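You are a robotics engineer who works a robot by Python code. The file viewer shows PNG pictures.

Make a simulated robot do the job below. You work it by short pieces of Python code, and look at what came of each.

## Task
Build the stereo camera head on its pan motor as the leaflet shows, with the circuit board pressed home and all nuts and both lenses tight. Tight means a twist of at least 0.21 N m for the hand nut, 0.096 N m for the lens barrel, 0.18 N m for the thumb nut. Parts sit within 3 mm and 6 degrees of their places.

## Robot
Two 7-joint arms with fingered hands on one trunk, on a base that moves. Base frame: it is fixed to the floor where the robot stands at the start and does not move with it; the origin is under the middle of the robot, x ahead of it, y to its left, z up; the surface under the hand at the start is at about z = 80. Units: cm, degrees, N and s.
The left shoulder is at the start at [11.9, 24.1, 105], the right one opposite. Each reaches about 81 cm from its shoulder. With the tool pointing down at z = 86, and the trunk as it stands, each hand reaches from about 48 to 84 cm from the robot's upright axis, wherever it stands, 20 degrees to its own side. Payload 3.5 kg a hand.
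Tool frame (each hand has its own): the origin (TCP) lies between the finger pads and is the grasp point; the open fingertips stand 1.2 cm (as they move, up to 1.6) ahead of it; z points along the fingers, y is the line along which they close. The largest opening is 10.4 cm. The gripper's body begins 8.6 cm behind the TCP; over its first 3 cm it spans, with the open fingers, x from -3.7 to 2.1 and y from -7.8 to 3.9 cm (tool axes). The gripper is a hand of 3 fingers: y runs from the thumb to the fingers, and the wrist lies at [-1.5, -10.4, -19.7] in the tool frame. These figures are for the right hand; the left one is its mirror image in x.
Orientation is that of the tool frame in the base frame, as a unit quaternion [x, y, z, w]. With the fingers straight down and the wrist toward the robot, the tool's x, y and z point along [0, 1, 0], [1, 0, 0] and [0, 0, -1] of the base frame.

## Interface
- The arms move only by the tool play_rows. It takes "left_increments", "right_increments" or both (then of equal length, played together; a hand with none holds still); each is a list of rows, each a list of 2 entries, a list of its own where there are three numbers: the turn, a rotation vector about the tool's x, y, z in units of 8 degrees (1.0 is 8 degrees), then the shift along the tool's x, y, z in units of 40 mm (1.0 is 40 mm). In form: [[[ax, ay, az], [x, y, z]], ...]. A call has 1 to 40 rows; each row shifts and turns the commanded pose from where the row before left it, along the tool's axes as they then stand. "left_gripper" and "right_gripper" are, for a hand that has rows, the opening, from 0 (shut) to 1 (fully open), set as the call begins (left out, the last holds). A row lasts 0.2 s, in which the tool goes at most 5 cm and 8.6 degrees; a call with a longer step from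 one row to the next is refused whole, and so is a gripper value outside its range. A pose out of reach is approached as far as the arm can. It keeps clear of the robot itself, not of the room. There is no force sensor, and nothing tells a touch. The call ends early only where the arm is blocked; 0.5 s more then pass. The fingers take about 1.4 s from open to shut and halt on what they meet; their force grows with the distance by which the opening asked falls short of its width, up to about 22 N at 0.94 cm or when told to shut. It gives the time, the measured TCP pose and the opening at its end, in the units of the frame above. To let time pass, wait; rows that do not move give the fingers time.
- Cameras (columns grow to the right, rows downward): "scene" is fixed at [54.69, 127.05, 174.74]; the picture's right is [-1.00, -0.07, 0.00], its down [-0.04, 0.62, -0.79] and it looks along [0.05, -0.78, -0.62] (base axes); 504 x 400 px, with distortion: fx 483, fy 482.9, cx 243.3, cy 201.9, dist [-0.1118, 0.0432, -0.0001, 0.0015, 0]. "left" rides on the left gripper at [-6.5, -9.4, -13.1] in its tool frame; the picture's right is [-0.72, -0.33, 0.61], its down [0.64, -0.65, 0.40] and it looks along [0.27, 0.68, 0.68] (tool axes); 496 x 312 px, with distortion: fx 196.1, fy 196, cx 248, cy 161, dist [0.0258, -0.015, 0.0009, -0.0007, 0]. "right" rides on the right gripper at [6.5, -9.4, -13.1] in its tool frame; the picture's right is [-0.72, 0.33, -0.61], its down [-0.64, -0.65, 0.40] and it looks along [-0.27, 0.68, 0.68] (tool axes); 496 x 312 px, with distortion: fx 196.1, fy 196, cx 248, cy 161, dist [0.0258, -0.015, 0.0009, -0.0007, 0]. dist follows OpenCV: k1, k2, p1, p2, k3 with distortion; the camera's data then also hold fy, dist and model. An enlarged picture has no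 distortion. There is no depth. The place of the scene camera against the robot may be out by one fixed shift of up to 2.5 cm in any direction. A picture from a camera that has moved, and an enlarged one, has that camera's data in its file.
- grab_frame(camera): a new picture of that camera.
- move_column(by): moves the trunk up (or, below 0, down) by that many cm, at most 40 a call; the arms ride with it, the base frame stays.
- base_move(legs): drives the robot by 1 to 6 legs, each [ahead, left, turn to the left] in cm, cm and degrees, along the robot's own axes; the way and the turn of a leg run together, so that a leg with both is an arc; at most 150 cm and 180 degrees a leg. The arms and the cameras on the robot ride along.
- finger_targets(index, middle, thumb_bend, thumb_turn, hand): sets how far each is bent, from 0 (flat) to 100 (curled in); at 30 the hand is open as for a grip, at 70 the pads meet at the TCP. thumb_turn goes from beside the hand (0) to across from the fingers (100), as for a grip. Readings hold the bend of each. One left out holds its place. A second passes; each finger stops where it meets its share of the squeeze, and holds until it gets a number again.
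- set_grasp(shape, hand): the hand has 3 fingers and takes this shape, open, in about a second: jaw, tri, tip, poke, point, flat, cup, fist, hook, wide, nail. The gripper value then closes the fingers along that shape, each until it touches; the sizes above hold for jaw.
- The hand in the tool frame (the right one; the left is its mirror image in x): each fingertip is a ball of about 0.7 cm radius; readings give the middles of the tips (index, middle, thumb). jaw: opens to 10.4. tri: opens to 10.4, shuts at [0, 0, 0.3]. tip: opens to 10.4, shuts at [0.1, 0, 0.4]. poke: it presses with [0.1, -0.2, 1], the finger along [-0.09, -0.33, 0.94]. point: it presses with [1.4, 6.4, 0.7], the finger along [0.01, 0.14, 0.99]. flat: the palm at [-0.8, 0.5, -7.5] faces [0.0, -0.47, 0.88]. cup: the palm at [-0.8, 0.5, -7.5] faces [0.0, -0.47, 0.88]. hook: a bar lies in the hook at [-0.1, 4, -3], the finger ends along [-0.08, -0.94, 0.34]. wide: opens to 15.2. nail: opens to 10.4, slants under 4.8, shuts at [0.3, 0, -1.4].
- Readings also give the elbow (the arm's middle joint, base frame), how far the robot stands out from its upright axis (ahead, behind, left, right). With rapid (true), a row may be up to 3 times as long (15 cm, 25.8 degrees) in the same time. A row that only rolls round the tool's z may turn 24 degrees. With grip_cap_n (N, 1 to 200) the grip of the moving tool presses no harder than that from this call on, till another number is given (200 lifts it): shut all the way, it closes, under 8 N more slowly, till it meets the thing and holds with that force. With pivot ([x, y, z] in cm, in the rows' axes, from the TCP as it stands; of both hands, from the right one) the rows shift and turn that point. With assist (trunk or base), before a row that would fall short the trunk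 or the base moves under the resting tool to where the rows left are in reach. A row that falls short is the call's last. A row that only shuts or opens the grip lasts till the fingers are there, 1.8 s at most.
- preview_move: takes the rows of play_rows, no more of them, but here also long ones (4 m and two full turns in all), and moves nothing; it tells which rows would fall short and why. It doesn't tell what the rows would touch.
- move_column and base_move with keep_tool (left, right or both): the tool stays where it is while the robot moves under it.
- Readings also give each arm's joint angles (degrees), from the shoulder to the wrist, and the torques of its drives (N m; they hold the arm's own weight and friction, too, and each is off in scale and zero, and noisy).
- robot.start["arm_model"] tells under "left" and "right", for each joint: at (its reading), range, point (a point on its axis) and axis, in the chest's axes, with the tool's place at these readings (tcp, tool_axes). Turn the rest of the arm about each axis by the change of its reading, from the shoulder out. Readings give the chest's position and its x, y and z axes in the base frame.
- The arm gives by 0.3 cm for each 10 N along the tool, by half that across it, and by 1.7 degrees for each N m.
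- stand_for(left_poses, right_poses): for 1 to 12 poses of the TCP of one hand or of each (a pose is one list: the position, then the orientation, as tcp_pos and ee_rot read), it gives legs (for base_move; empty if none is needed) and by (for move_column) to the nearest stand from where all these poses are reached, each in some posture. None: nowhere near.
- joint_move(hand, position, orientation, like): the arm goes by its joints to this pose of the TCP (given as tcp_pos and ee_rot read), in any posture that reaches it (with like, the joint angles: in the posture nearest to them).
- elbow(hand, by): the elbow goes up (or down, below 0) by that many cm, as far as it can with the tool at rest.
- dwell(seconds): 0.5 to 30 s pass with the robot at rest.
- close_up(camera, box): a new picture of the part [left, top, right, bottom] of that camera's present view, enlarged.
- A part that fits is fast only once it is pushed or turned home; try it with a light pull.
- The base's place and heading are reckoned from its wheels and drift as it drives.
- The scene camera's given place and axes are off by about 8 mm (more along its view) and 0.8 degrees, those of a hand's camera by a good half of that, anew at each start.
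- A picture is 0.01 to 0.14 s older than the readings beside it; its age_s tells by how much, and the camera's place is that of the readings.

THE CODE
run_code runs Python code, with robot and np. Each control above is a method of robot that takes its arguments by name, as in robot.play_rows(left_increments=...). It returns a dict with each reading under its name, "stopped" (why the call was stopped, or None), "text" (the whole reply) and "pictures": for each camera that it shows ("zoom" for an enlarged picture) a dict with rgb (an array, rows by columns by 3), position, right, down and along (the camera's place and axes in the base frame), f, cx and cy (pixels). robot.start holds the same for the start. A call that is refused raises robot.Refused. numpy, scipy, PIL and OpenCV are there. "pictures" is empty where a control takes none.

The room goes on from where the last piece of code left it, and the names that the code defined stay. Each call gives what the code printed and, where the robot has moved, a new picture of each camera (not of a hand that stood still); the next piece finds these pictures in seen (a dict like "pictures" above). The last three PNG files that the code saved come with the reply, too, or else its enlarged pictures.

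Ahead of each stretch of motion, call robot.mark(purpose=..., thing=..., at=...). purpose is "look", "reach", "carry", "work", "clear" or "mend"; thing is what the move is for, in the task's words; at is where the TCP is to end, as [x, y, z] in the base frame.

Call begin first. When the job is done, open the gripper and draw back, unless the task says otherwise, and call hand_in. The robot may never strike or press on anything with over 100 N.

Request:
begin()

```text
The code runs in /workdir/runs/start0.
time: 0.0
left_tcp_pos: [38.15, 41.9, 109.18]
left_ee_rot: [0.707, 0.707, 0.0, 0.0]
left_finger_gap: 10.36
left_shape: jaw
left_bend: [30.0, 30.0, 30.0, 97.0]
left_fingertips: [[-0.65, 5.77, 0.36], [1.09, 5.87, 0.4], [0.07, -5.8, 0.2]]
left_joint angles: [36.0, 90.3, 36.4, 118.5, 99.7, -106.7, 30.0]
left_joint torques: [4.12, 8.69, 3.2, -1.32, -0.53, 0.61, -0.11]
left_elbow: [13.77, 53.98, 107.52]
right_tcp_pos: [49.02, 0.43, 107.52]
right_ee_rot: [0.707, 0.707, -0.001, -0.001]
right_finger_gap: 10.34
right_shape: jaw
right_bend: [30.0, 30.0, 30.0, 97.0]
right_fingertips: [[0.56, 5.8, 0.26], [-1.17, 5.86, 0.39], [0.05, -5.94, 0.15]]
right_joint angles: [125.0, 9.7, -66.3, 100.4, -105.2, 112.6, -96.2]
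right_joint torques: [13.3, 1.6, 6.67, -0.94, -0.33, -0.12, 0.07]
right_elbow: [39.85, -26.64, 115.93]
trunk travel left (down, up): [-15.0, 60.4]
robot x, y, heading: [-0.02, -0.18, -0.0]
stands out: [56.6, 24.0, 60.5, 32.5]
chest position: [9.98, -0.06, 105.56]
chest axes: [[0.9606, 0.0, -0.2779], [0.0, 1.0, 0.0], [0.2779, 0.0, 0.9606]]
at 0 s; pictures: scene, right, left
```

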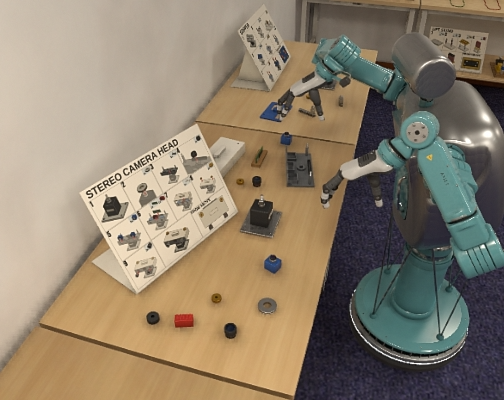

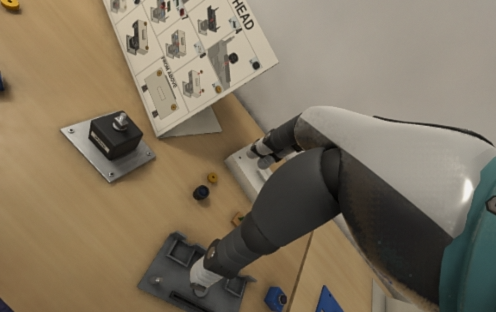

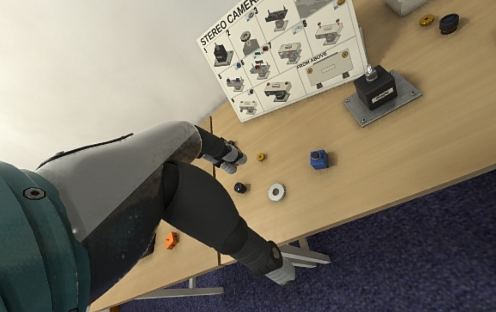

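```python
from PIL import Image
import cv2
print(robot.start.keys())
print({k:(v if k!='rgb' else v.shape) for k,v in robot.start['pictures']['scene'].items()})
def zoom(cam,box,name=None):
    r=robot.close_up(camera=cam,box=box)
    p=r['pictures']['zoom']
    if name: Image.fromarray(p['rgb']).save(name)
    return p
z=zoom('scene',[75,120,245,295],'a.png'); print({k:(v if k!='rgb' else v.shape) for k,v in z.items()})
z=zoom('left',[190,0,380,125],'b.png')
z=zoom('right',[95,0,285,145],'c.png')
```

```text
dict_keys(['stopped', 'text', 'time', 'left_tcp_pos', 'left_ee_rot', 'left_finger_gap', 'left_shape', 'left_bend', 'left_fingertips', 'left_joint angles', 'left_joint torques', 'left_elbow', 'right_tcp_pos', 'right_ee_rot', 'right_finger_gap', 'right_shape', 'right_bend', 'right_fingertips', 'right_joint angles', 'right_joint torques', 'right_elbow', 'trunk travel left (down, up)', 'robot x, y, heading', 'stands out', 'chest position', 'chest axes', 'pictures', 'arm_model'])
{'position': array([ 54.69, 127.05, 174.74]), 'right': array([-0.9978, -0.067 ,  0.    ]), 'down': array([-0.0413,  0.6159, -0.7867]), 'along': array([ 0.0527, -0.7849, -0.6173]), 'f': 483.0, 'cx': 243.3, 'cy': 201.9, 'fy': 482.9, 'dist': array([-1.118e-01,  4.320e-02, -1.000e-04,  1.500e-03,  0.000e+00]), 'model': 'radial', 'age_s': 0.066, 'rgb': (400, 504, 3)}
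{'position': array([ 54.69, 127.05, 174.74]), 'right': array([-0.9978, -0.067 ,  0.    ]), 'down': array([-0.0413,  0.6159, -0.7867]), 'along': array([ 0.0527, -0.7849, -0.6173]), 'f': 1071.9, 'cx': 440.3, 'cy': 184.9, 'age_s': 0.066, 'rgb': (396, 504, 3)}
at 0 s; pictures: a.png, b.png, c.png
```

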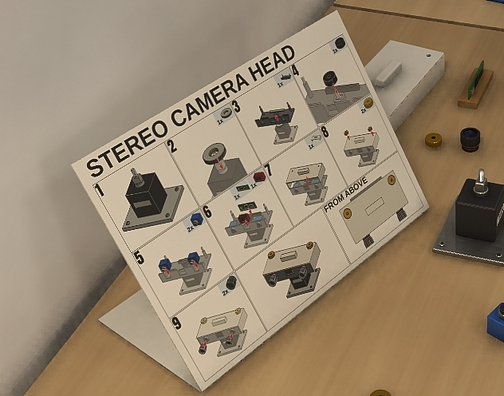

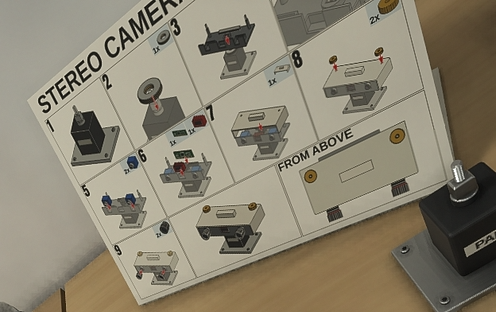

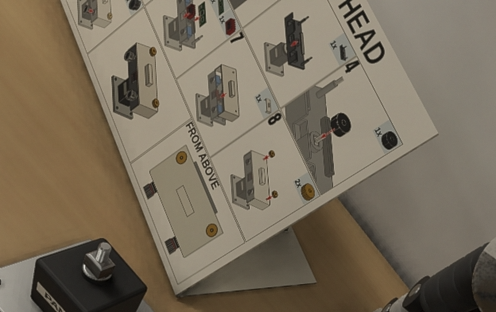

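```python
def up(p,k=2): return cv2.resize(p['rgb'],None,fx=k,fy=k,interpolation=cv2.INTER_CUBIC)
def save(im,name): Image.fromarray(im).save(name)
def zs(cam,cx,cy,w,name=None,k=2):
    W,H=(504,400) if cam=='scene' else (496,312)
    h=w*H/W
    p=zoom(cam,[int(cx-w/2),int(cy-h/2),int(cx+w/2),int(cy+h/2)])
    if name: save(up(p,k),name)
    return p
zs('scene',130,205,84,'a.png'); zs('scene',180,170,84,'b.png'); zs('scene',145,250,84,'c.png')
```

```text
at 0 s; pictures: a.png, b.png, c.png
```

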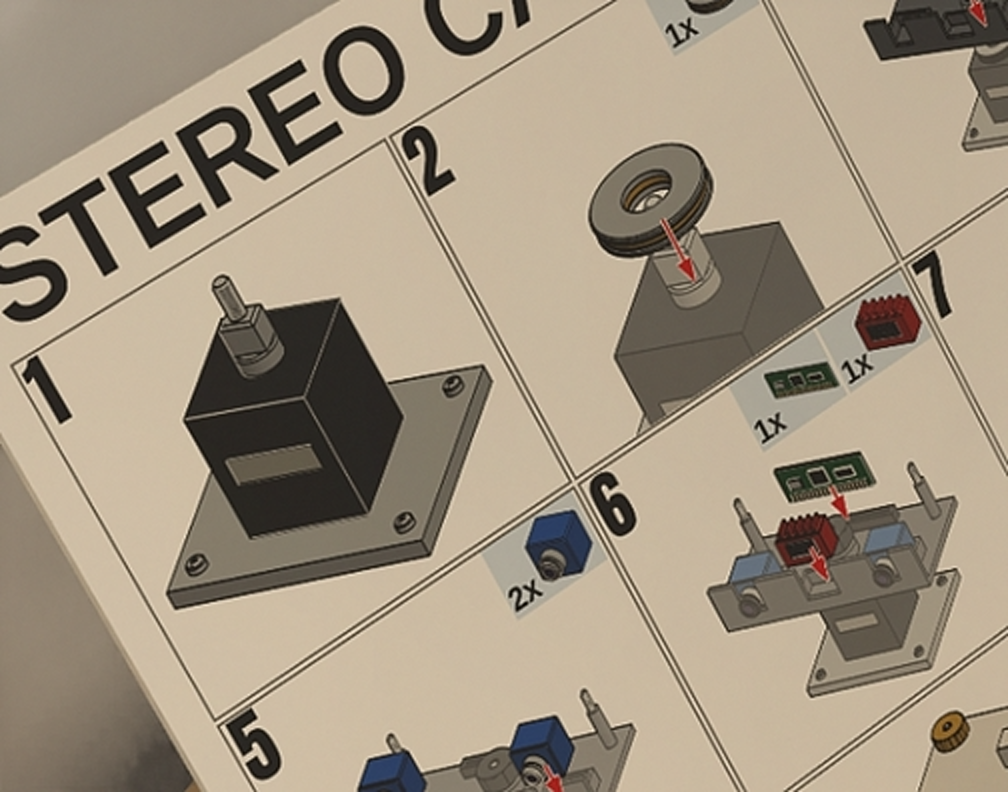

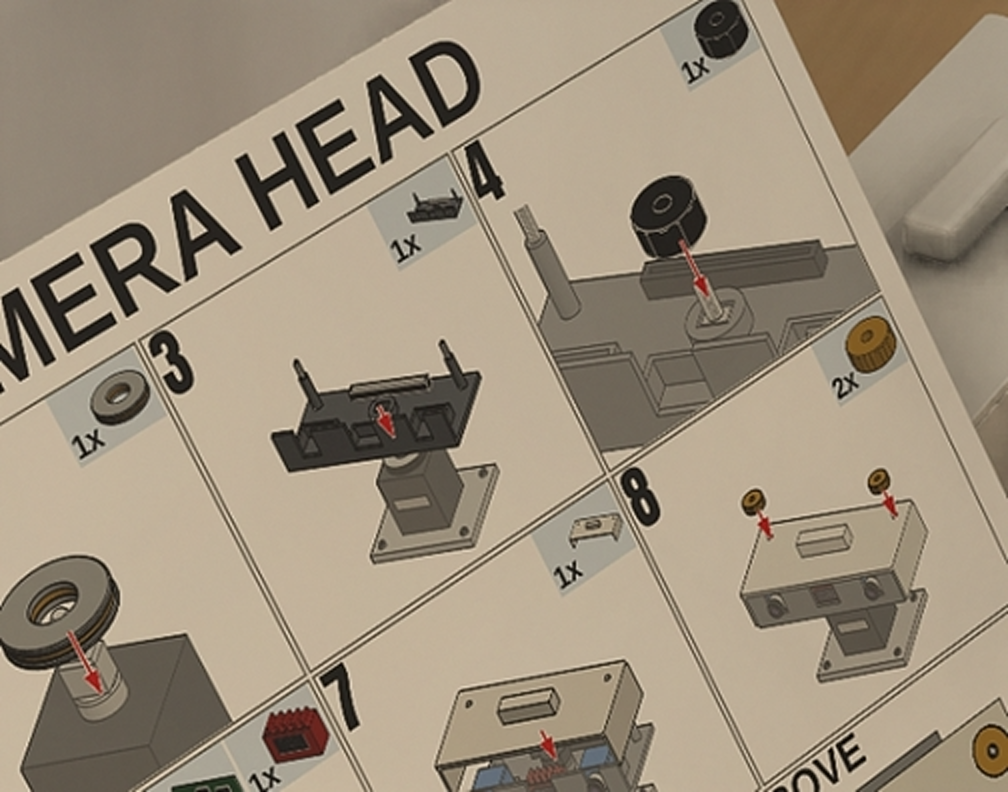

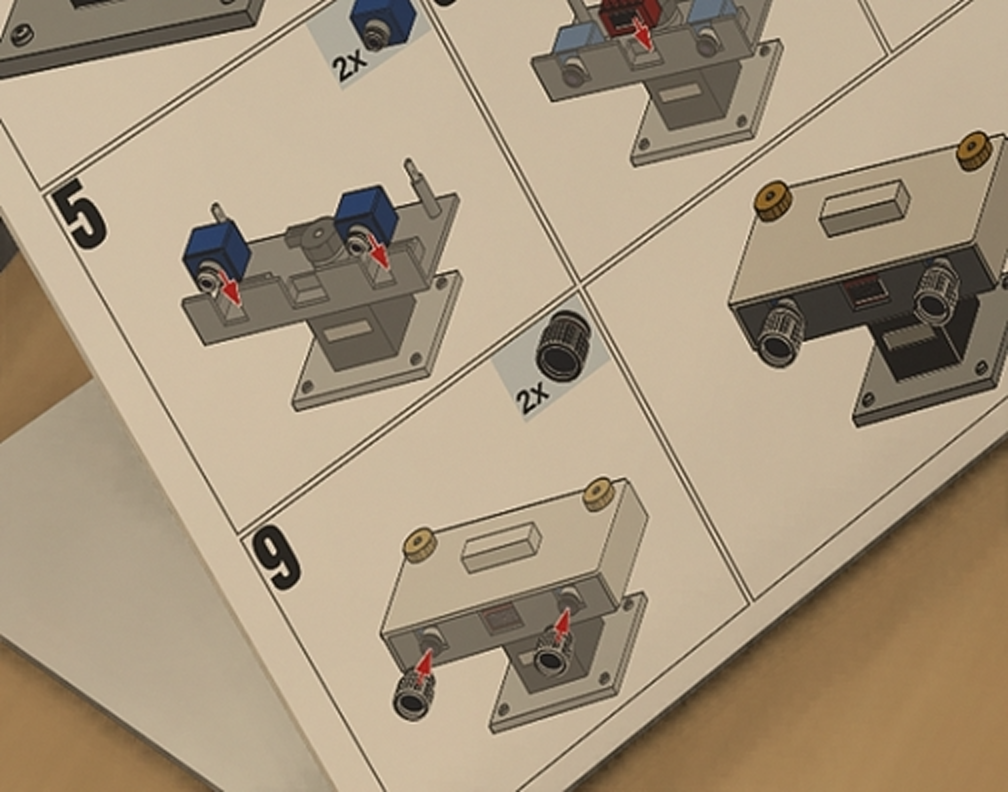

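```python
zs('scene',200,210,84,'a.png'); zs('scene',280,165,84,'b.png'); zs('scene',240,165,84,'c.png')
```

```text
at 0 s; pictures: a.png, b.png, c.png
```

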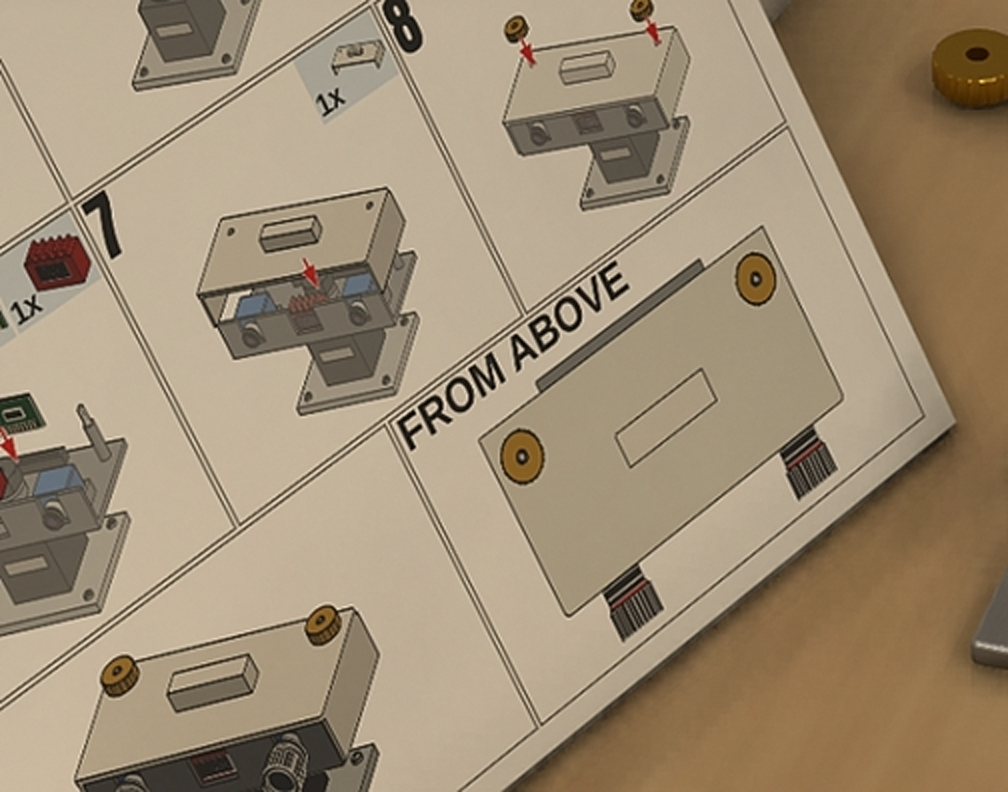

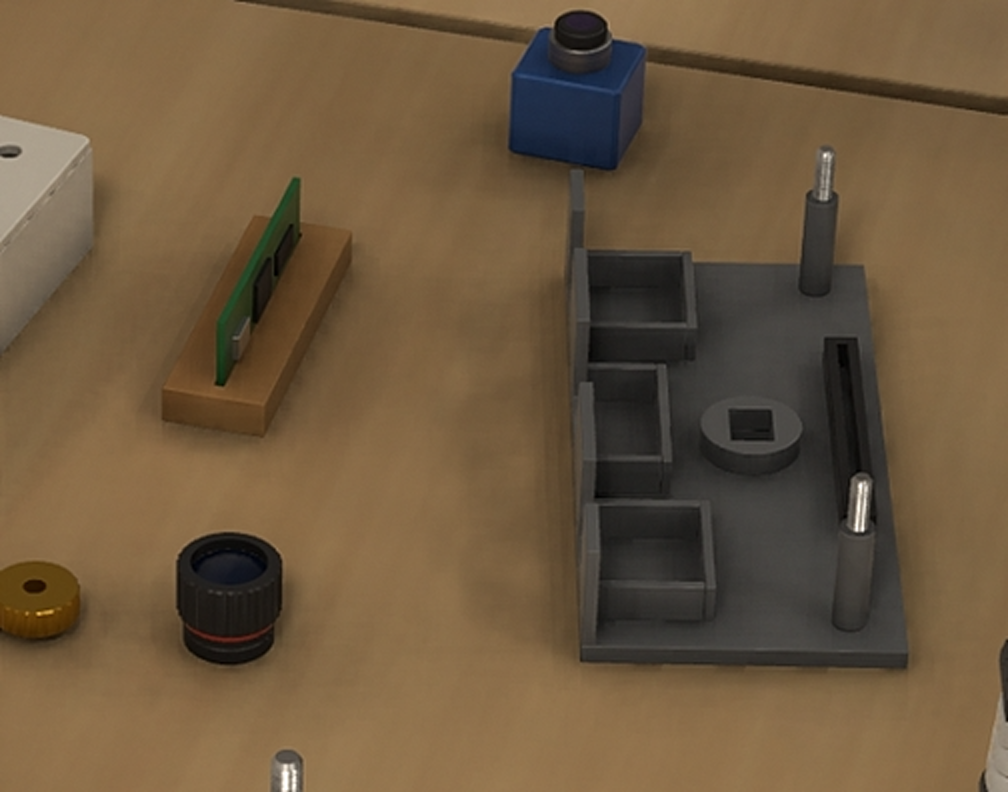

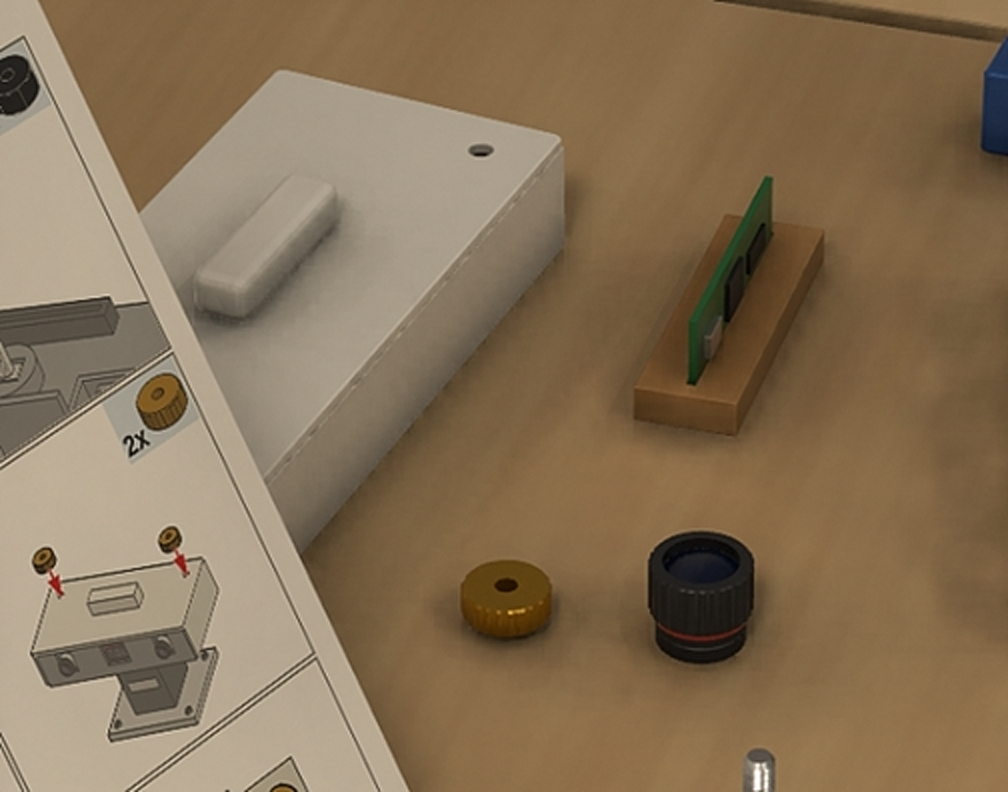

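```python
zs('scene',262,217,84,'a.png'); zs('scene',255,290,84,'b.png'); zs('scene',190,315,100,'c.png')
```

```text
at 0 s; pictures: a.png, b.png, c.png
```

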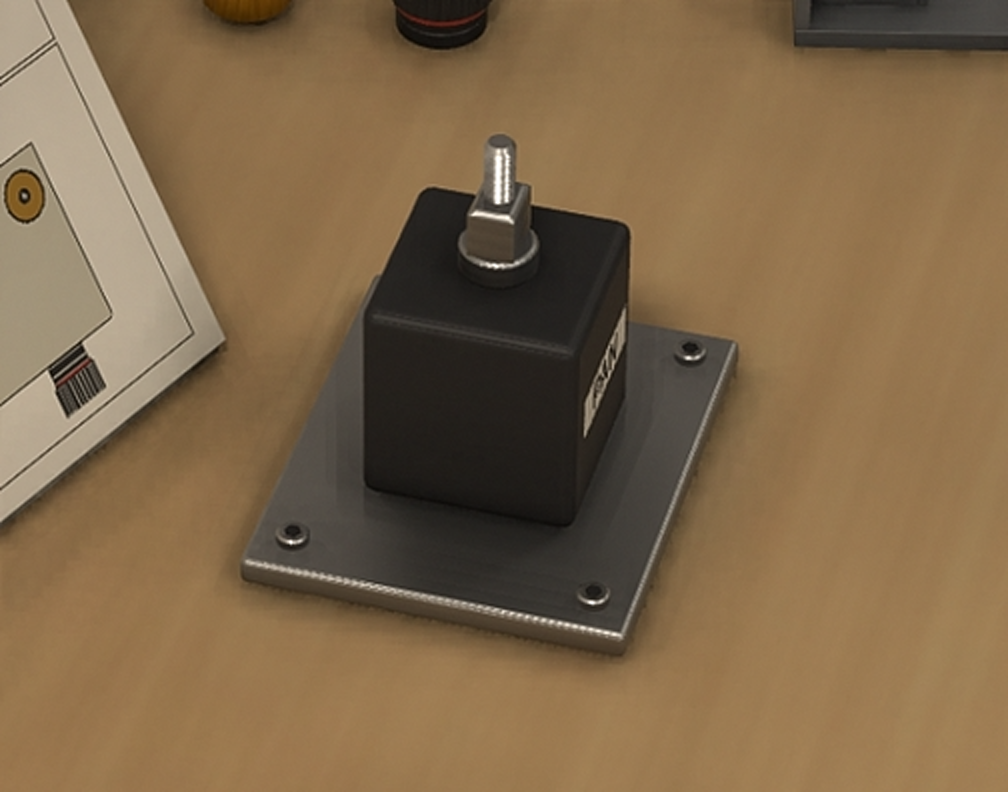

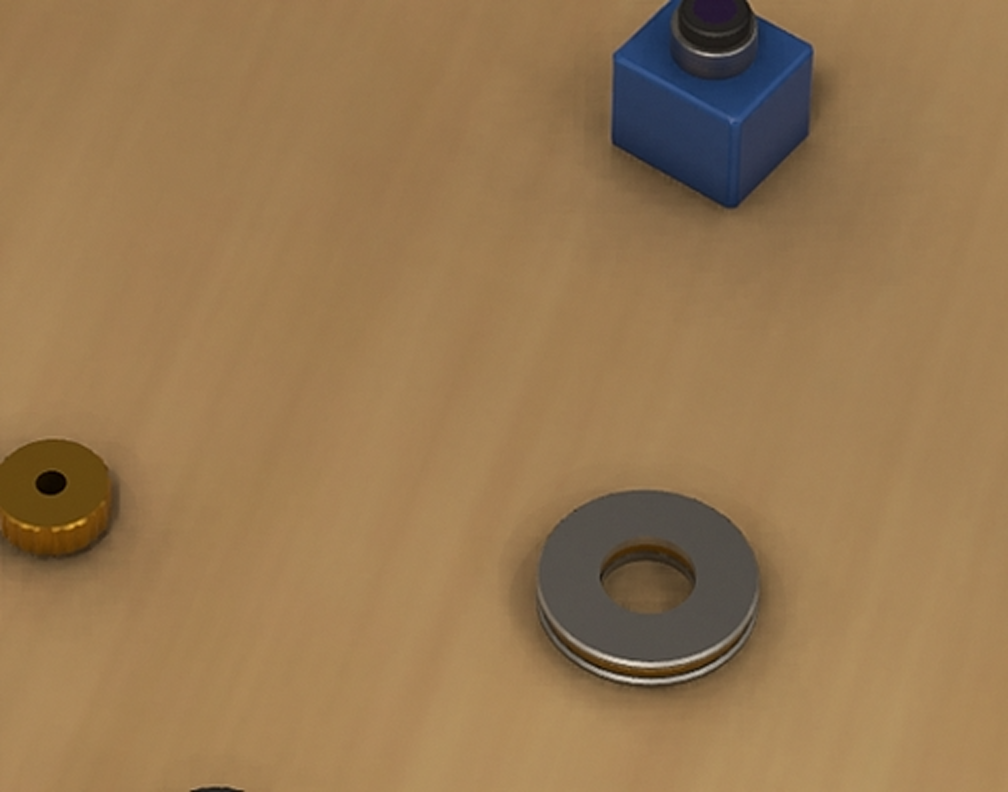

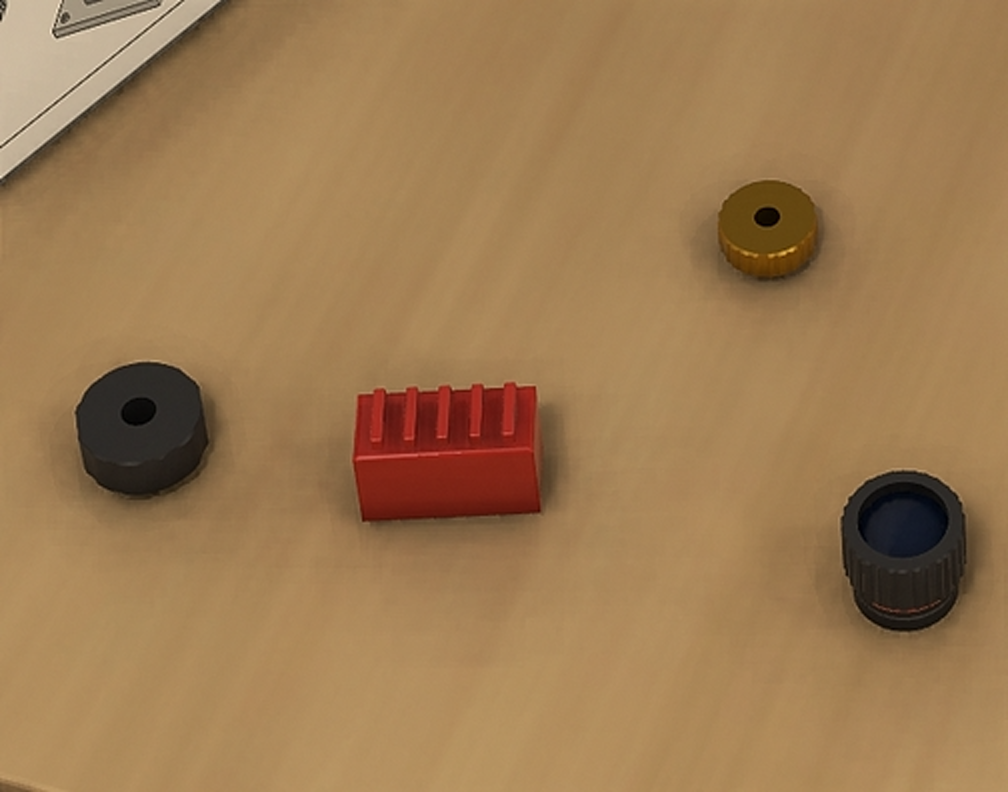

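```python
zs('left',380,90,100,'a.png'); zs('left',285,175,130,'b.png'); zs('right',110,145,130,'c.png')
```

```text
at 0 s; pictures: a.png, b.png, c.png
```

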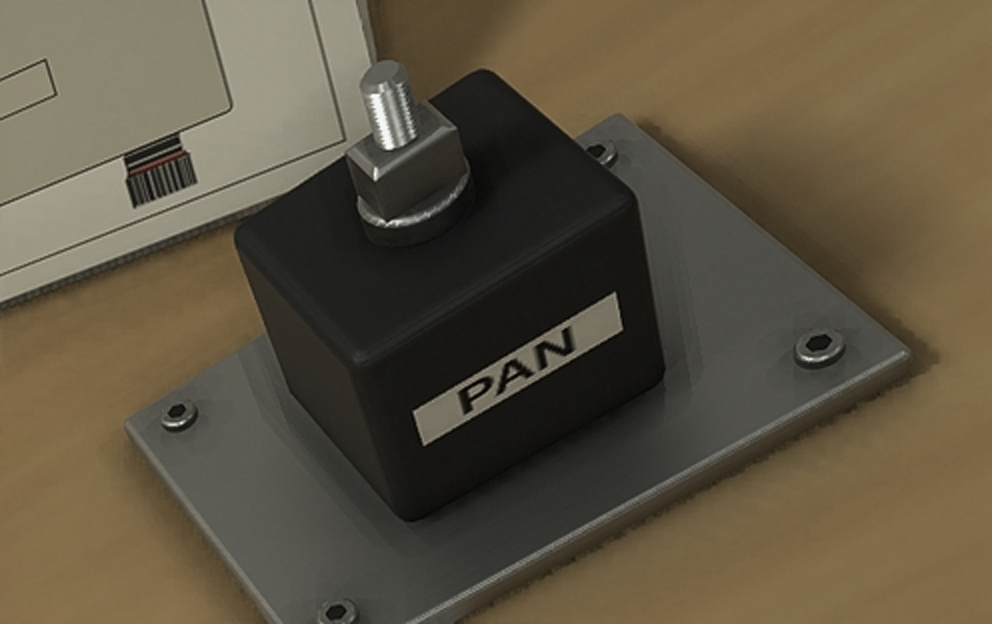

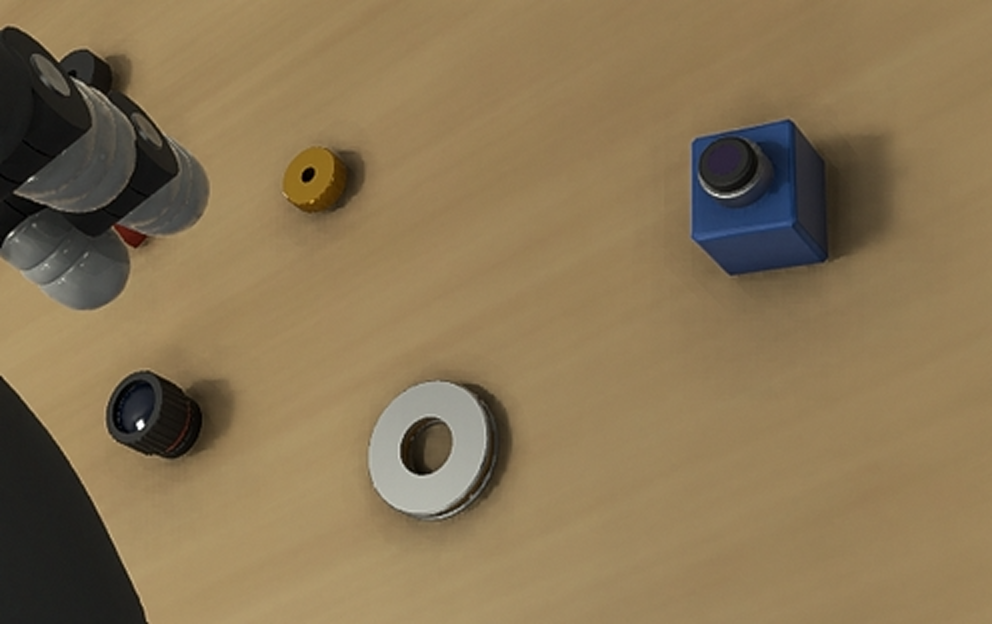

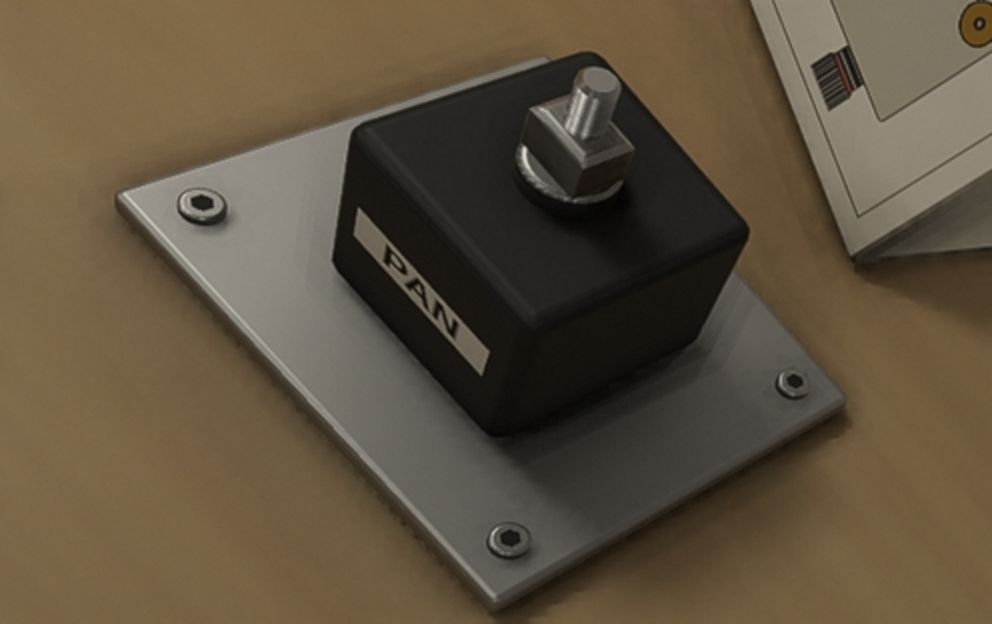

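```python
zs('right',215,265,150,'a.png'); zs('right',230,185,130,'b.png'); zs('left',440,35,110,'c.png')
```

```text
at 0 s; pictures: a.png, b.png, c.png
```

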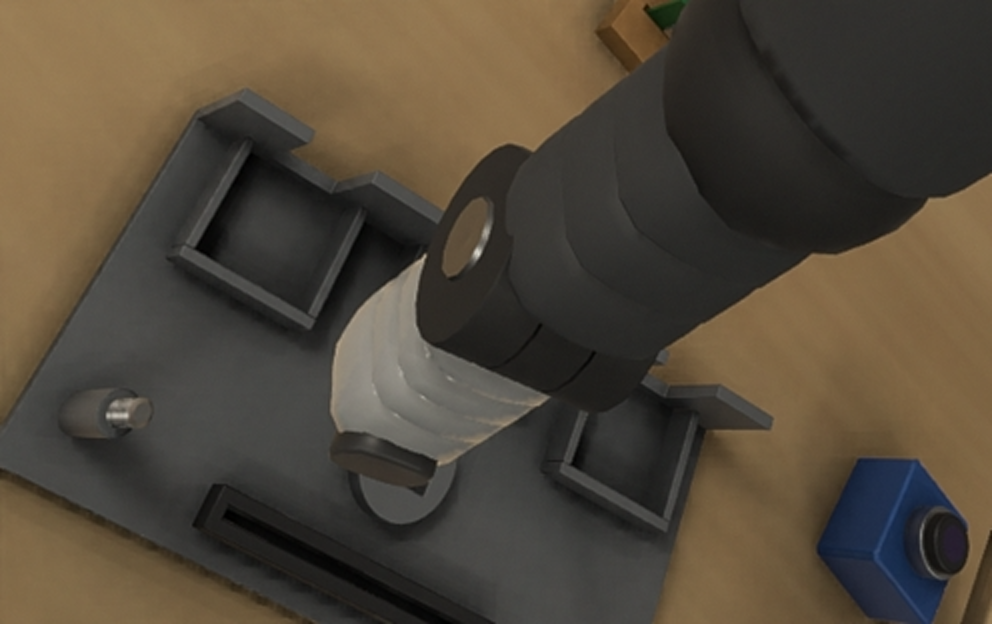

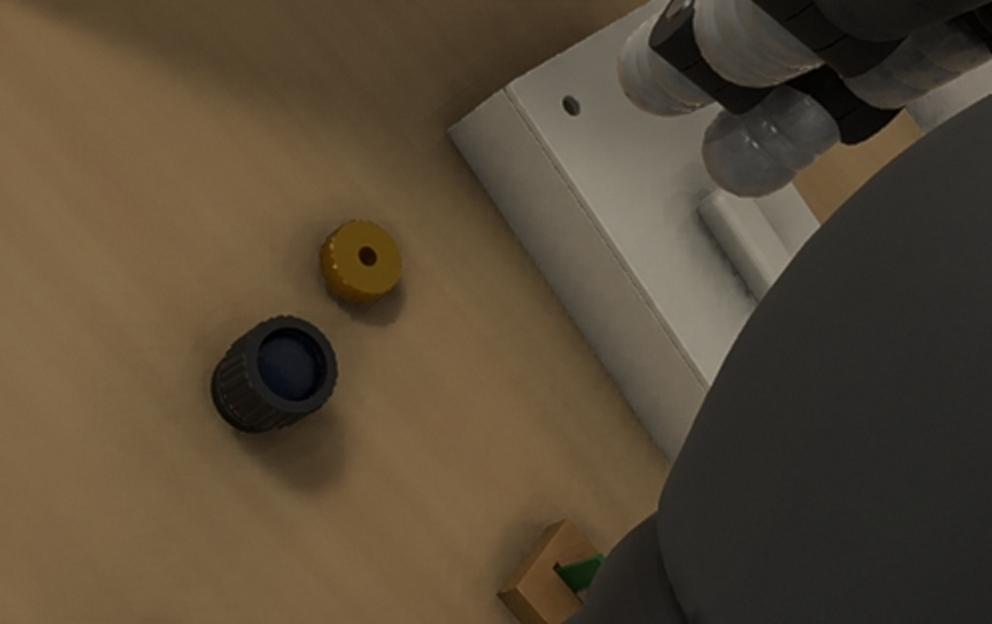

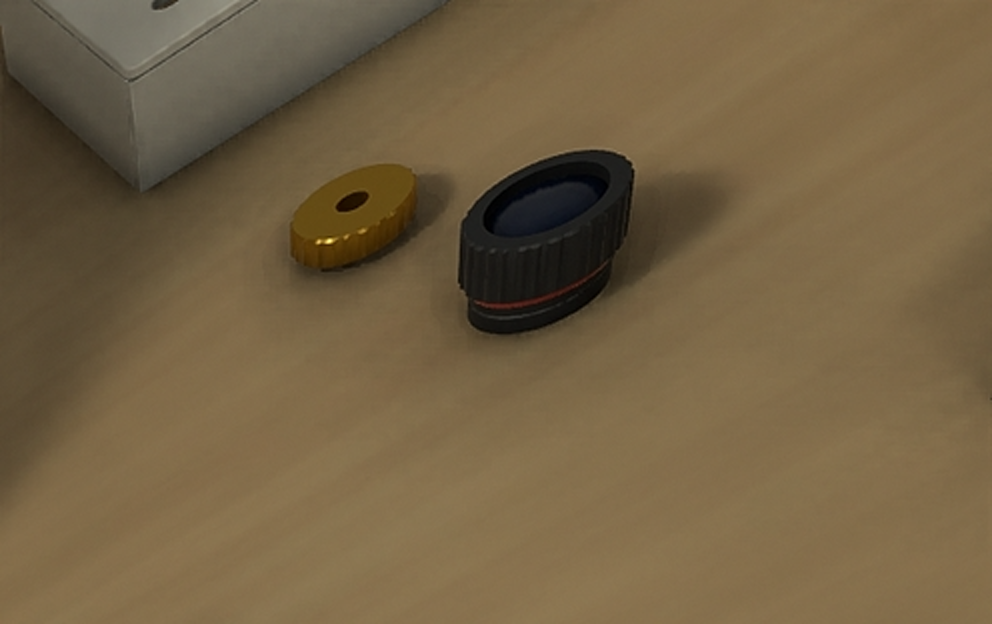

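```python
S=robot.start
for k in S:
    if k not in('pictures','text'): print(k,S[k])
print([m for m in dir(robot) if not m.startswith('_')])
for c in ('left','right'):
    print({k:(v if k!='rgb' else v.shape) for k,v in S['pictures'][c].items()})
import os, sys; print(sys.version, os.cpu_count())
zs('left',262,60,83,'a.png'); zs('left',235,60,83,'b.png'); zs('left',290,30,83,'c.png')
```

```text
stopped None
time 0.0
left_tcp_pos [38.15, 41.9, 109.18]
left_ee_rot [0.707, 0.707, 0.0, 0.0]
left_finger_gap 10.36
left_shape jaw
left_bend [30.0, 30.0, 30.0, 97.0]
left_fingertips [[-0.65, 5.77, 0.36], [1.09, 5.87, 0.4], [0.07, -5.8, 0.2]]
left_joint angles [36.0, 90.3, 36.4, 118.5, 99.7, -106.7, 30.0]
left_joint torques [4.12, 8.69, 3.2, -1.32, -0.53, 0.61, -0.11]
left_elbow [13.77, 53.98, 107.52]
right_tcp_pos [49.02, 0.43, 107.52]
right_ee_rot [0.707, 0.707, -0.001, -0.001]
right_finger_gap 10.34
right_shape jaw
right_bend [30.0, 30.0, 30.0, 97.0]
right_fingertips [[0.56, 5.8, 0.26], [-1.17, 5.86, 0.39], [0.05, -5.94, 0.15]]
right_joint angles [125.0, 9.7, -66.3, 100.4, -105.2, 112.6, -96.2]
right_joint torques [13.3, 1.6, 6.67, -0.94, -0.33, -0.12, 0.07]
right_elbow [39.85, -26.64, 115.93]
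trunk travel left (down, up) [-15.0, 60.4]
robot x, y, heading [-0.02, -0.18, -0.0]
stands out [56.6, 24.0, 60.5, 32.5]
chest position [9.98, -0.06, 105.56]
chest axes [[0.9606, 0.0, -0.2779], [0.0, 1.0, 0.0], [0.2779, 0.0, 0.9606]]
arm_model {'left': {'at': [35.98, 90.25, 36.42, 118.5, 99.68, -106.73, 30.04], 'range': [[-66.0, 170.0], [-23.0, 147.0], [-147.0, 147.0], [2.0, 144.0], [-164.0, 164.0], [-115.0, 115.0], [-172.0, 172.0]], 'point': [[2.0, 17.35, 0.0], [2.0, 24.05, 0.0], [1.98, 33.1, 0.03], [2.79, 54.2, 2.85], [5.58, 52.45, 11.61], [10.63, 43.38, 27.43], [15.03, 43.38, 24.14]], 'axis': [[0.0, -1.0, 0.0], [0.8092, 0.0, 0.5875], [0.0026, -1.0, -0.0036], [0.9531, 0.0036, -0.3025], [-0.2671, 0.4795, -0.8359], [-0.3003, -0.8657, -0.4006], [-0.8001, 0.0, 0.5999]], 'slides': [False, False, False, False, False, False, False], 'tcp': [26.15, 41.87, 11.39], 'tool_axes': [[0.0, 1.0, 0.0001], [0.9606, -0.0001, 0.2779], [0.2779, 0.0001, -0.9606]]}, 'right': {'at': [125.0, 9.75, -66.26, 100.36, -105.17, 112.59, -96.2], 'range': [[-66.0, 170.0], [-23.0, 147.0], [-147.0, 147.0], [2.0, 144.0], [-164.0, 164.0], [-115.0, 115.0], [-172.0, 172.0]], 'point': [[2.0, -17.35, 0.0], [2.0, -24.05, 0.0], [9.31, -25.58, 5.11], [26.05, -26.57, 18.25], [26.08, -18.4, 22.83], [21.39, -1.02, 28.7], [25.79, -1.02, 25.4]], 'axis': [[0.0, -1.0, 0.0], [0.5735, 0.0, -0.8192], [0.8074, -0.1693, 0.5653], [-0.5808, -0.3968, 0.7108], [-0.2474, 0.9179, 0.3103], [-0.5965, 0.108, -0.7953], [0.8, -0.0001, -0.6]], 'slides': [False, False, False, False, False, False, False], 'tcp': [36.9, 0.48, 12.66], 'tool_axes': [[0.0, 1.0, -0.0001], [0.9606, 0.0, 0.2778], [0.2778, -0.0001, -0.9606]]}}
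['Refused', 'start']
{'position': array([ 28.93,  35.38, 122.38]), 'right': array([-0.3269, -0.7189, -0.6135]), 'down': array([-0.6521,  0.6414, -0.4041]), 'along': array([ 0.684 ,  0.268 , -0.6784]), 'f': 196.1, 'cx': 248.0, 'cy': 161.0, 'fy': 196.0, 'dist': array([ 0.0258, -0.015 ,  0.0009, -0.0007,  0.    ]), 'model': 'radial', 'age_s': 0.03, 'rgb': (312, 496, 3)}
{'position': array([ 39.59,   7.02, 120.53]), 'right': array([ 0.3264, -0.7201,  0.6123]), 'down': array([-0.6529, -0.6402, -0.4049]), 'along': array([ 0.6835, -0.2675, -0.6791]), 'f': 196.1, 'cx': 248.0, 'cy': 161.0, 'fy': 196.0, 'dist': array([ 0.0258, -0.015 ,  0.0009, -0.0007,  0.    ]), 'model': 'radial', 'age_s': 0.031, 'rgb': (312, 496, 3)}
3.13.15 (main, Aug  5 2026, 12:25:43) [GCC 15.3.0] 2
at 0 s; pictures: a.png, b.png, c.png
```

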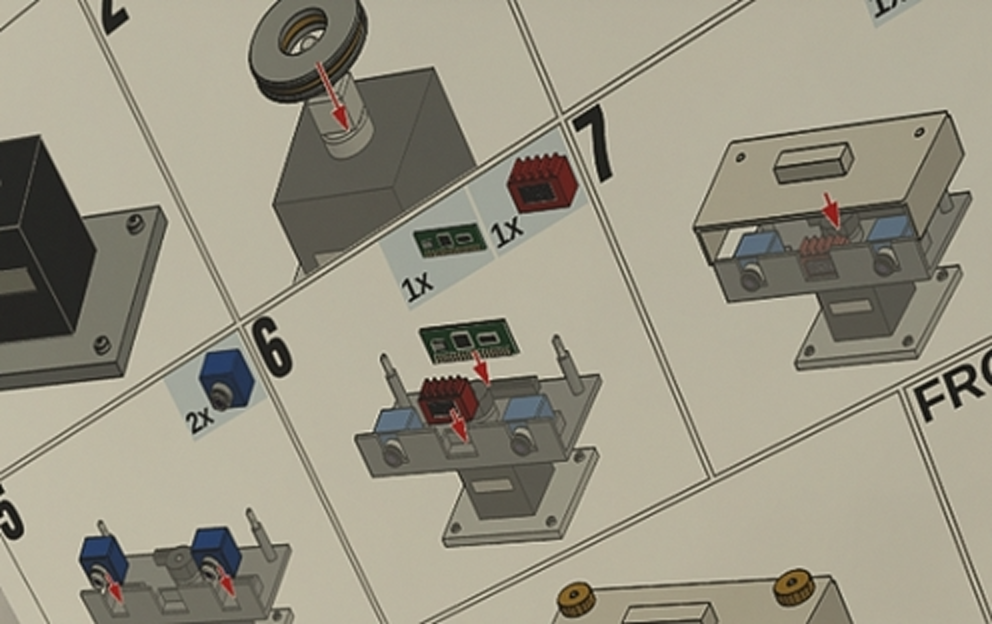

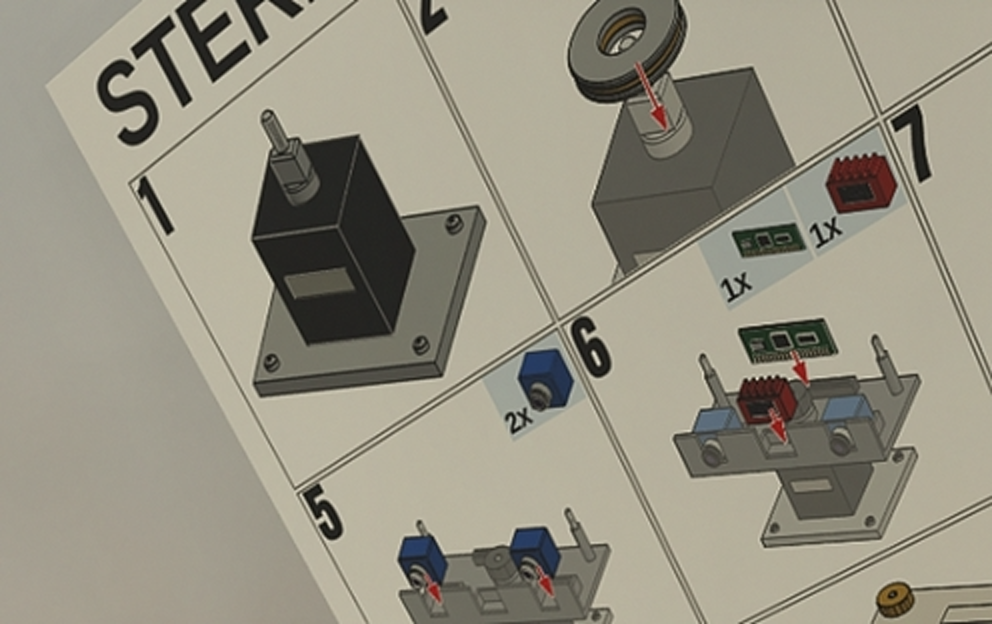

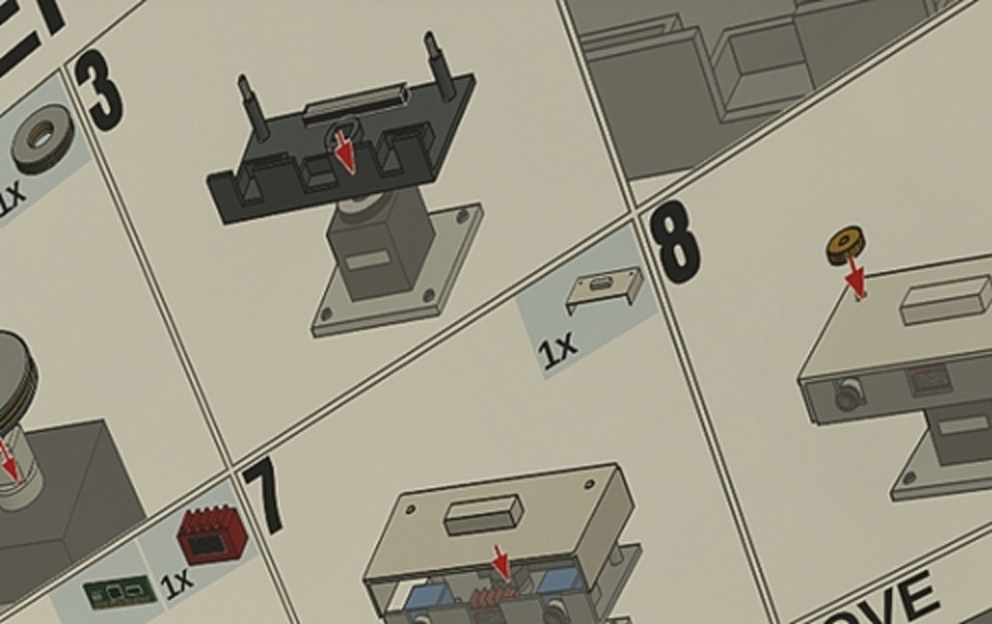

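```python
lib=r'''
import numpy as np, cv2, pickle
from PIL import Image
from scipy.spatial.transform import Rotation as Rot, Slerp
from scipy.optimize import least_squares
from scipy import ndimage as ndi
np.set_printoptions(precision=3,suppress=True,linewidth=170)
A=lambda *a: np.array(a if len(a)>1 else a[0],float)
def unit(v): v=np.array(v,float); return v/np.linalg.norm(v)
def rv(v): return Rot.from_rotvec(v).as_matrix()
def Rx(d): return rv([np.radians(d),0,0])
def Ry(d): return rv([0,np.radians(d),0])
def Rz(d): return rv([0,0,np.radians(d)])
def save(im,name): Image.fromarray(im).save(name)
SIZE={'scene':(504,400),'left':(496,312),'right':(496,312)}
class Pic:
    def pose(s,cal=None,nui=None):
        c=(cal or CAL)[s.cam]
        R=s.R0@rv(c[:3]); p=s.p0+s.R0@c[3:]
        n=(nui if nui is not None else NUI).get(s.grp)
        if n is not None: R=rv(n[:3])@R; p=p+n[3:]
        return p,R@s.Q
    def proj(s,X,cal=None,nui=None):
        p,R=s.pose(cal,nui); c=(np.asarray(X,float)-p)@R
        return c[...,:2]/c[...,2:]*s.f+s.c
    def ray(s,uv):
        p,R=s.pose(); d=R@np.r_[(np.array(uv,float)-s.c)/s.f,1]; return p,unit(d)
    def onz(s,uv,z):
        p,d=s.ray(uv); return p+d*(z-p[2])/d[2]
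    def onplane(s,uv,P,n):
        p,d=s.ray(uv); return p+d*np.dot(np.array(P)-p,n)/np.dot(d,n)
def camR(p):
    R=np.c_[p['right'],p['down'],p['along']]; u,_,v=np.linalg.svd(R); return u@v
def rawproj(fr,c):
    x=c[...,0]/c[...,2]; y=c[...,1]/c[...,2]; k1,k2,p1,p2,k3=fr['dist']; r2=x*x+y*y
    g=1+k1*r2+k2*r2*r2
    return np.stack([(x*g+2*p1*x*y+p2*(r2+2*x*x))*fr['f']+fr['cx'],(y*g+p1*(r2+2*y*y)+2*p2*x*y)*fr['fy']+fr['cy']],-1)
def look(cam,P,size,name=None,up=(0,0,1),n=900,m=None):
    """upright pinhole view of size cm round P, put together from enlarged pictures"""
    m=m or n
    fr=robot.grab_frame(camera=cam)['pictures'][cam]
    s=Pic(); s.cam=cam; s.p0=np.array(fr['position'],float); s.R0=camR(fr); s.Q=np.eye(3)
    s.grp=(cam,)+tuple(np.round(s.p0,2)) if cam!='scene' else 'scene'
    p,R=s.pose(); d=np.array(P,float)-p; D=np.linalg.norm(d); z=d/D
    x=unit(np.cross(z,up)); y=np.cross(z,x); s.Q=R.T@np.c_[x,y,z]
    s.f=n*D/size; s.c=np.array([(n-1)/2,(m-1)/2])
    u,v=np.meshgrid(np.arange(n),np.arange(m))
    c=np.stack([(u-s.c[0])/s.f,(v-s.c[1])/s.f,np.ones(u.shape)],-1)@s.Q.T
    W,H=SIZE[cam]; ok=(c[...,2]>0.05)&(np.hypot(c[...,0],c[...,1])<1.75*c[...,2])
    raw=rawproj(fr,c); ok&=(raw[...,0]>=0)&(raw[...,0]<W)&(raw[...,1]>=0)&(raw[...,1]<H)
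    img=np.zeros((m,n,3),np.uint8); done=np.zeros((m,n),bool)
    if ok.any():
        lo=raw[ok].min(0); hi=raw[ok].max(0)
        k=float(np.clip(s.f/fr['f'],1,6)); w=W/k; h=H/k
        nx=max(1,int(np.ceil((hi[0]-lo[0]+2-w)/(w*.85)))+1); ny=max(1,int(np.ceil((hi[1]-lo[1]+2-h)/(h*.85)))+1)
        xs=np.linspace(lo[0]-1+w/2,hi[0]+1-w/2,nx) if nx>1 else [(lo[0]+hi[0])/2]
        ys=np.linspace(lo[1]-1+h/2,hi[1]+1-h/2,ny) if ny>1 else [(lo[1]+hi[1])/2]
        best=np.full((m,n),-1.0)
        for cx in xs:
            for cy in ys:
                a=np.clip(cx,w/2,W-w/2); b=np.clip(cy,h/2,H-h/2)
                if not (ok&(abs(raw[...,0]-a)<w/2)&(abs(raw[...,1]-b)<h/2)).any(): continue
                box=[int(round(a-w/2)),int(round(b-h/2)),int(round(a+w/2)),int(round(b+h/2))]
                zp=robot.close_up(camera=cam,box=box)['pictures']['zoom']
                mx=(c[...,0]/c[...,2]*zp['f']+zp['cx']+PXO).astype(np.float32); my=(c[...,1]/c[...,2]*zp['f']+zp['cy']+PXO).astype(np.float32)
                hh,ww=zp['rgb'].shape[:2]
                mar=np.minimum(np.minimum(mx,ww-1-mx),np.minimum(my,hh-1-my))
                t=cv2.remap(zp['rgb'],mx,my,cv2.INTER_CUBIC,borderMode=cv2.BORDER_REPLICATE)
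                sel=(mar>best)&(c[...,2]>0.05); img[sel]=t[sel]; best[sel]=mar[sel]
    s.rgb=img; s.name=name
    s.tool={h:(ST[h]['pm'].copy(),ST[h]['Rm'].copy(),ST[h]['p'].copy(),ST[h]['R'].copy()) for h in ST}
    if name: PICS[name]=s
    return s
def bright(im,g=0.65): return (255*(im/255.)**g).astype(np.uint8)
def show(s,fn,g=0.7,curves=(),pts=(),grid=False):
    im=bright(s.rgb,g).copy()
    if grid:
        for x in range(0,im.shape[1],100):
            cv2.line(im,(x,0),(x,8),(255,255,0),1); cv2.putText(im,str(x),(x+2,20),0,0.4,(255,255,0),1)
        for y in range(100,im.shape[0],100):
            cv2.line(im,(0,y),(8,y),(255,255,0),1); cv2.putText(im,str(y),(10,y+4),0,0.4,(255,255,0),1)
    for c in curves:
        q=s.proj(c); cv2.polylines(im,[np.round(q*16).astype(np.int32)],False,(0,255,0),1,cv2.LINE_AA,4)
    for P in pts:
        q=s.proj(P); cv2.drawMarker(im,tuple(int(round(a)) for a in q),(255,0,255),cv2.MARKER_CROSS,12,1)
    if fn: save(im,fn)
    return im
def tri(*obs):
    M=np.zeros((3,3)); b=np.zeros(3); L=[]
    for s,uv in obs:
        if isinstance(s,str): s=PICS[s]
        p,d=s.ray(uv); N=np.eye(3)-np.outer(d,d); M+=N; b+=N@p; L.append((p,N))
    X=np.linalg.solve(M,b); return X,np.array([np.linalg.norm(N@(X-p)) for p,N in L])
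def circ(C,r,n=(0,0,1),a0=0,a1=360,k=73,x=None):
    n=unit(n); x=unit(np.cross([0,1,0],n)) if x is None else unit(x); y=np.cross(n,x); t=np.radians(np.linspace(a0,a1,k))
    return np.array(C,float)+r*(np.outer(np.cos(t),x)+np.outer(np.sin(t),y))
'''
open('lib1.py','w').write(lib)
exec(lib)
CAL={c:np.zeros(6) for c in SIZE}; NUI={}; PICS={}; PXO=0.0
ST={}
for h in ('left','right'):
    p=A(S[h+'_tcp_pos']); R=Rot.from_quat(S[h+'_ee_rot']).as_matrix()
    ST[h]=dict(p=p.copy(),R=A([[0,1,0],[1,0,0],[0,0,-1]]),pm=p,Rm=R)
for i in range(3):
    r=robot.grab_frame(camera='left'); print(r.keys(), r['pictures']['left']['position'], r.get('left_tcp_pos'))
# pixel convention: compare two zoom levels
for box in ([220,180,304,247],[178,147,346,280],[0,0,504,400]):
    z=robot.close_up(camera='scene',box=box)['pictures']['zoom']; print(box,z['f'],z['cx'],z['cy'],z['rgb'].shape)
import time; t=time.time()
M0=A(56,21,83)
a=look('scene',A(56,24,83),18,'m_s0'); b=look('left',A(56,24,83),18,'m_l0'); c=look('right',A(56,24,83),18,'m_r0')
print(time.time()-t)
show(a,'a.png');show(b,'b.png');show(c,'c.png')
```

```text
dict_keys(['stopped', 'text', 'taken', 'pictures']) [ 28.93  35.38 122.38] None
dict_keys(['stopped', 'text', 'taken', 'pictures']) [ 28.93  35.38 122.38] None
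dict_keys(['stopped', 'text', 'taken', 'pictures']) [ 28.93  35.38 122.38] None
[220, 180, 304, 247] 2843.1 141.7 129.2 (396, 504, 3)
[178, 147, 346, 280] 1426.2 196.2 163.1 (396, 504, 3)
[0, 0, 504, 400] 456.3 245.7 199.6 (396, 504, 3)
7.181573867797852
at 0 s; pictures: a.png, b.png, c.png
```

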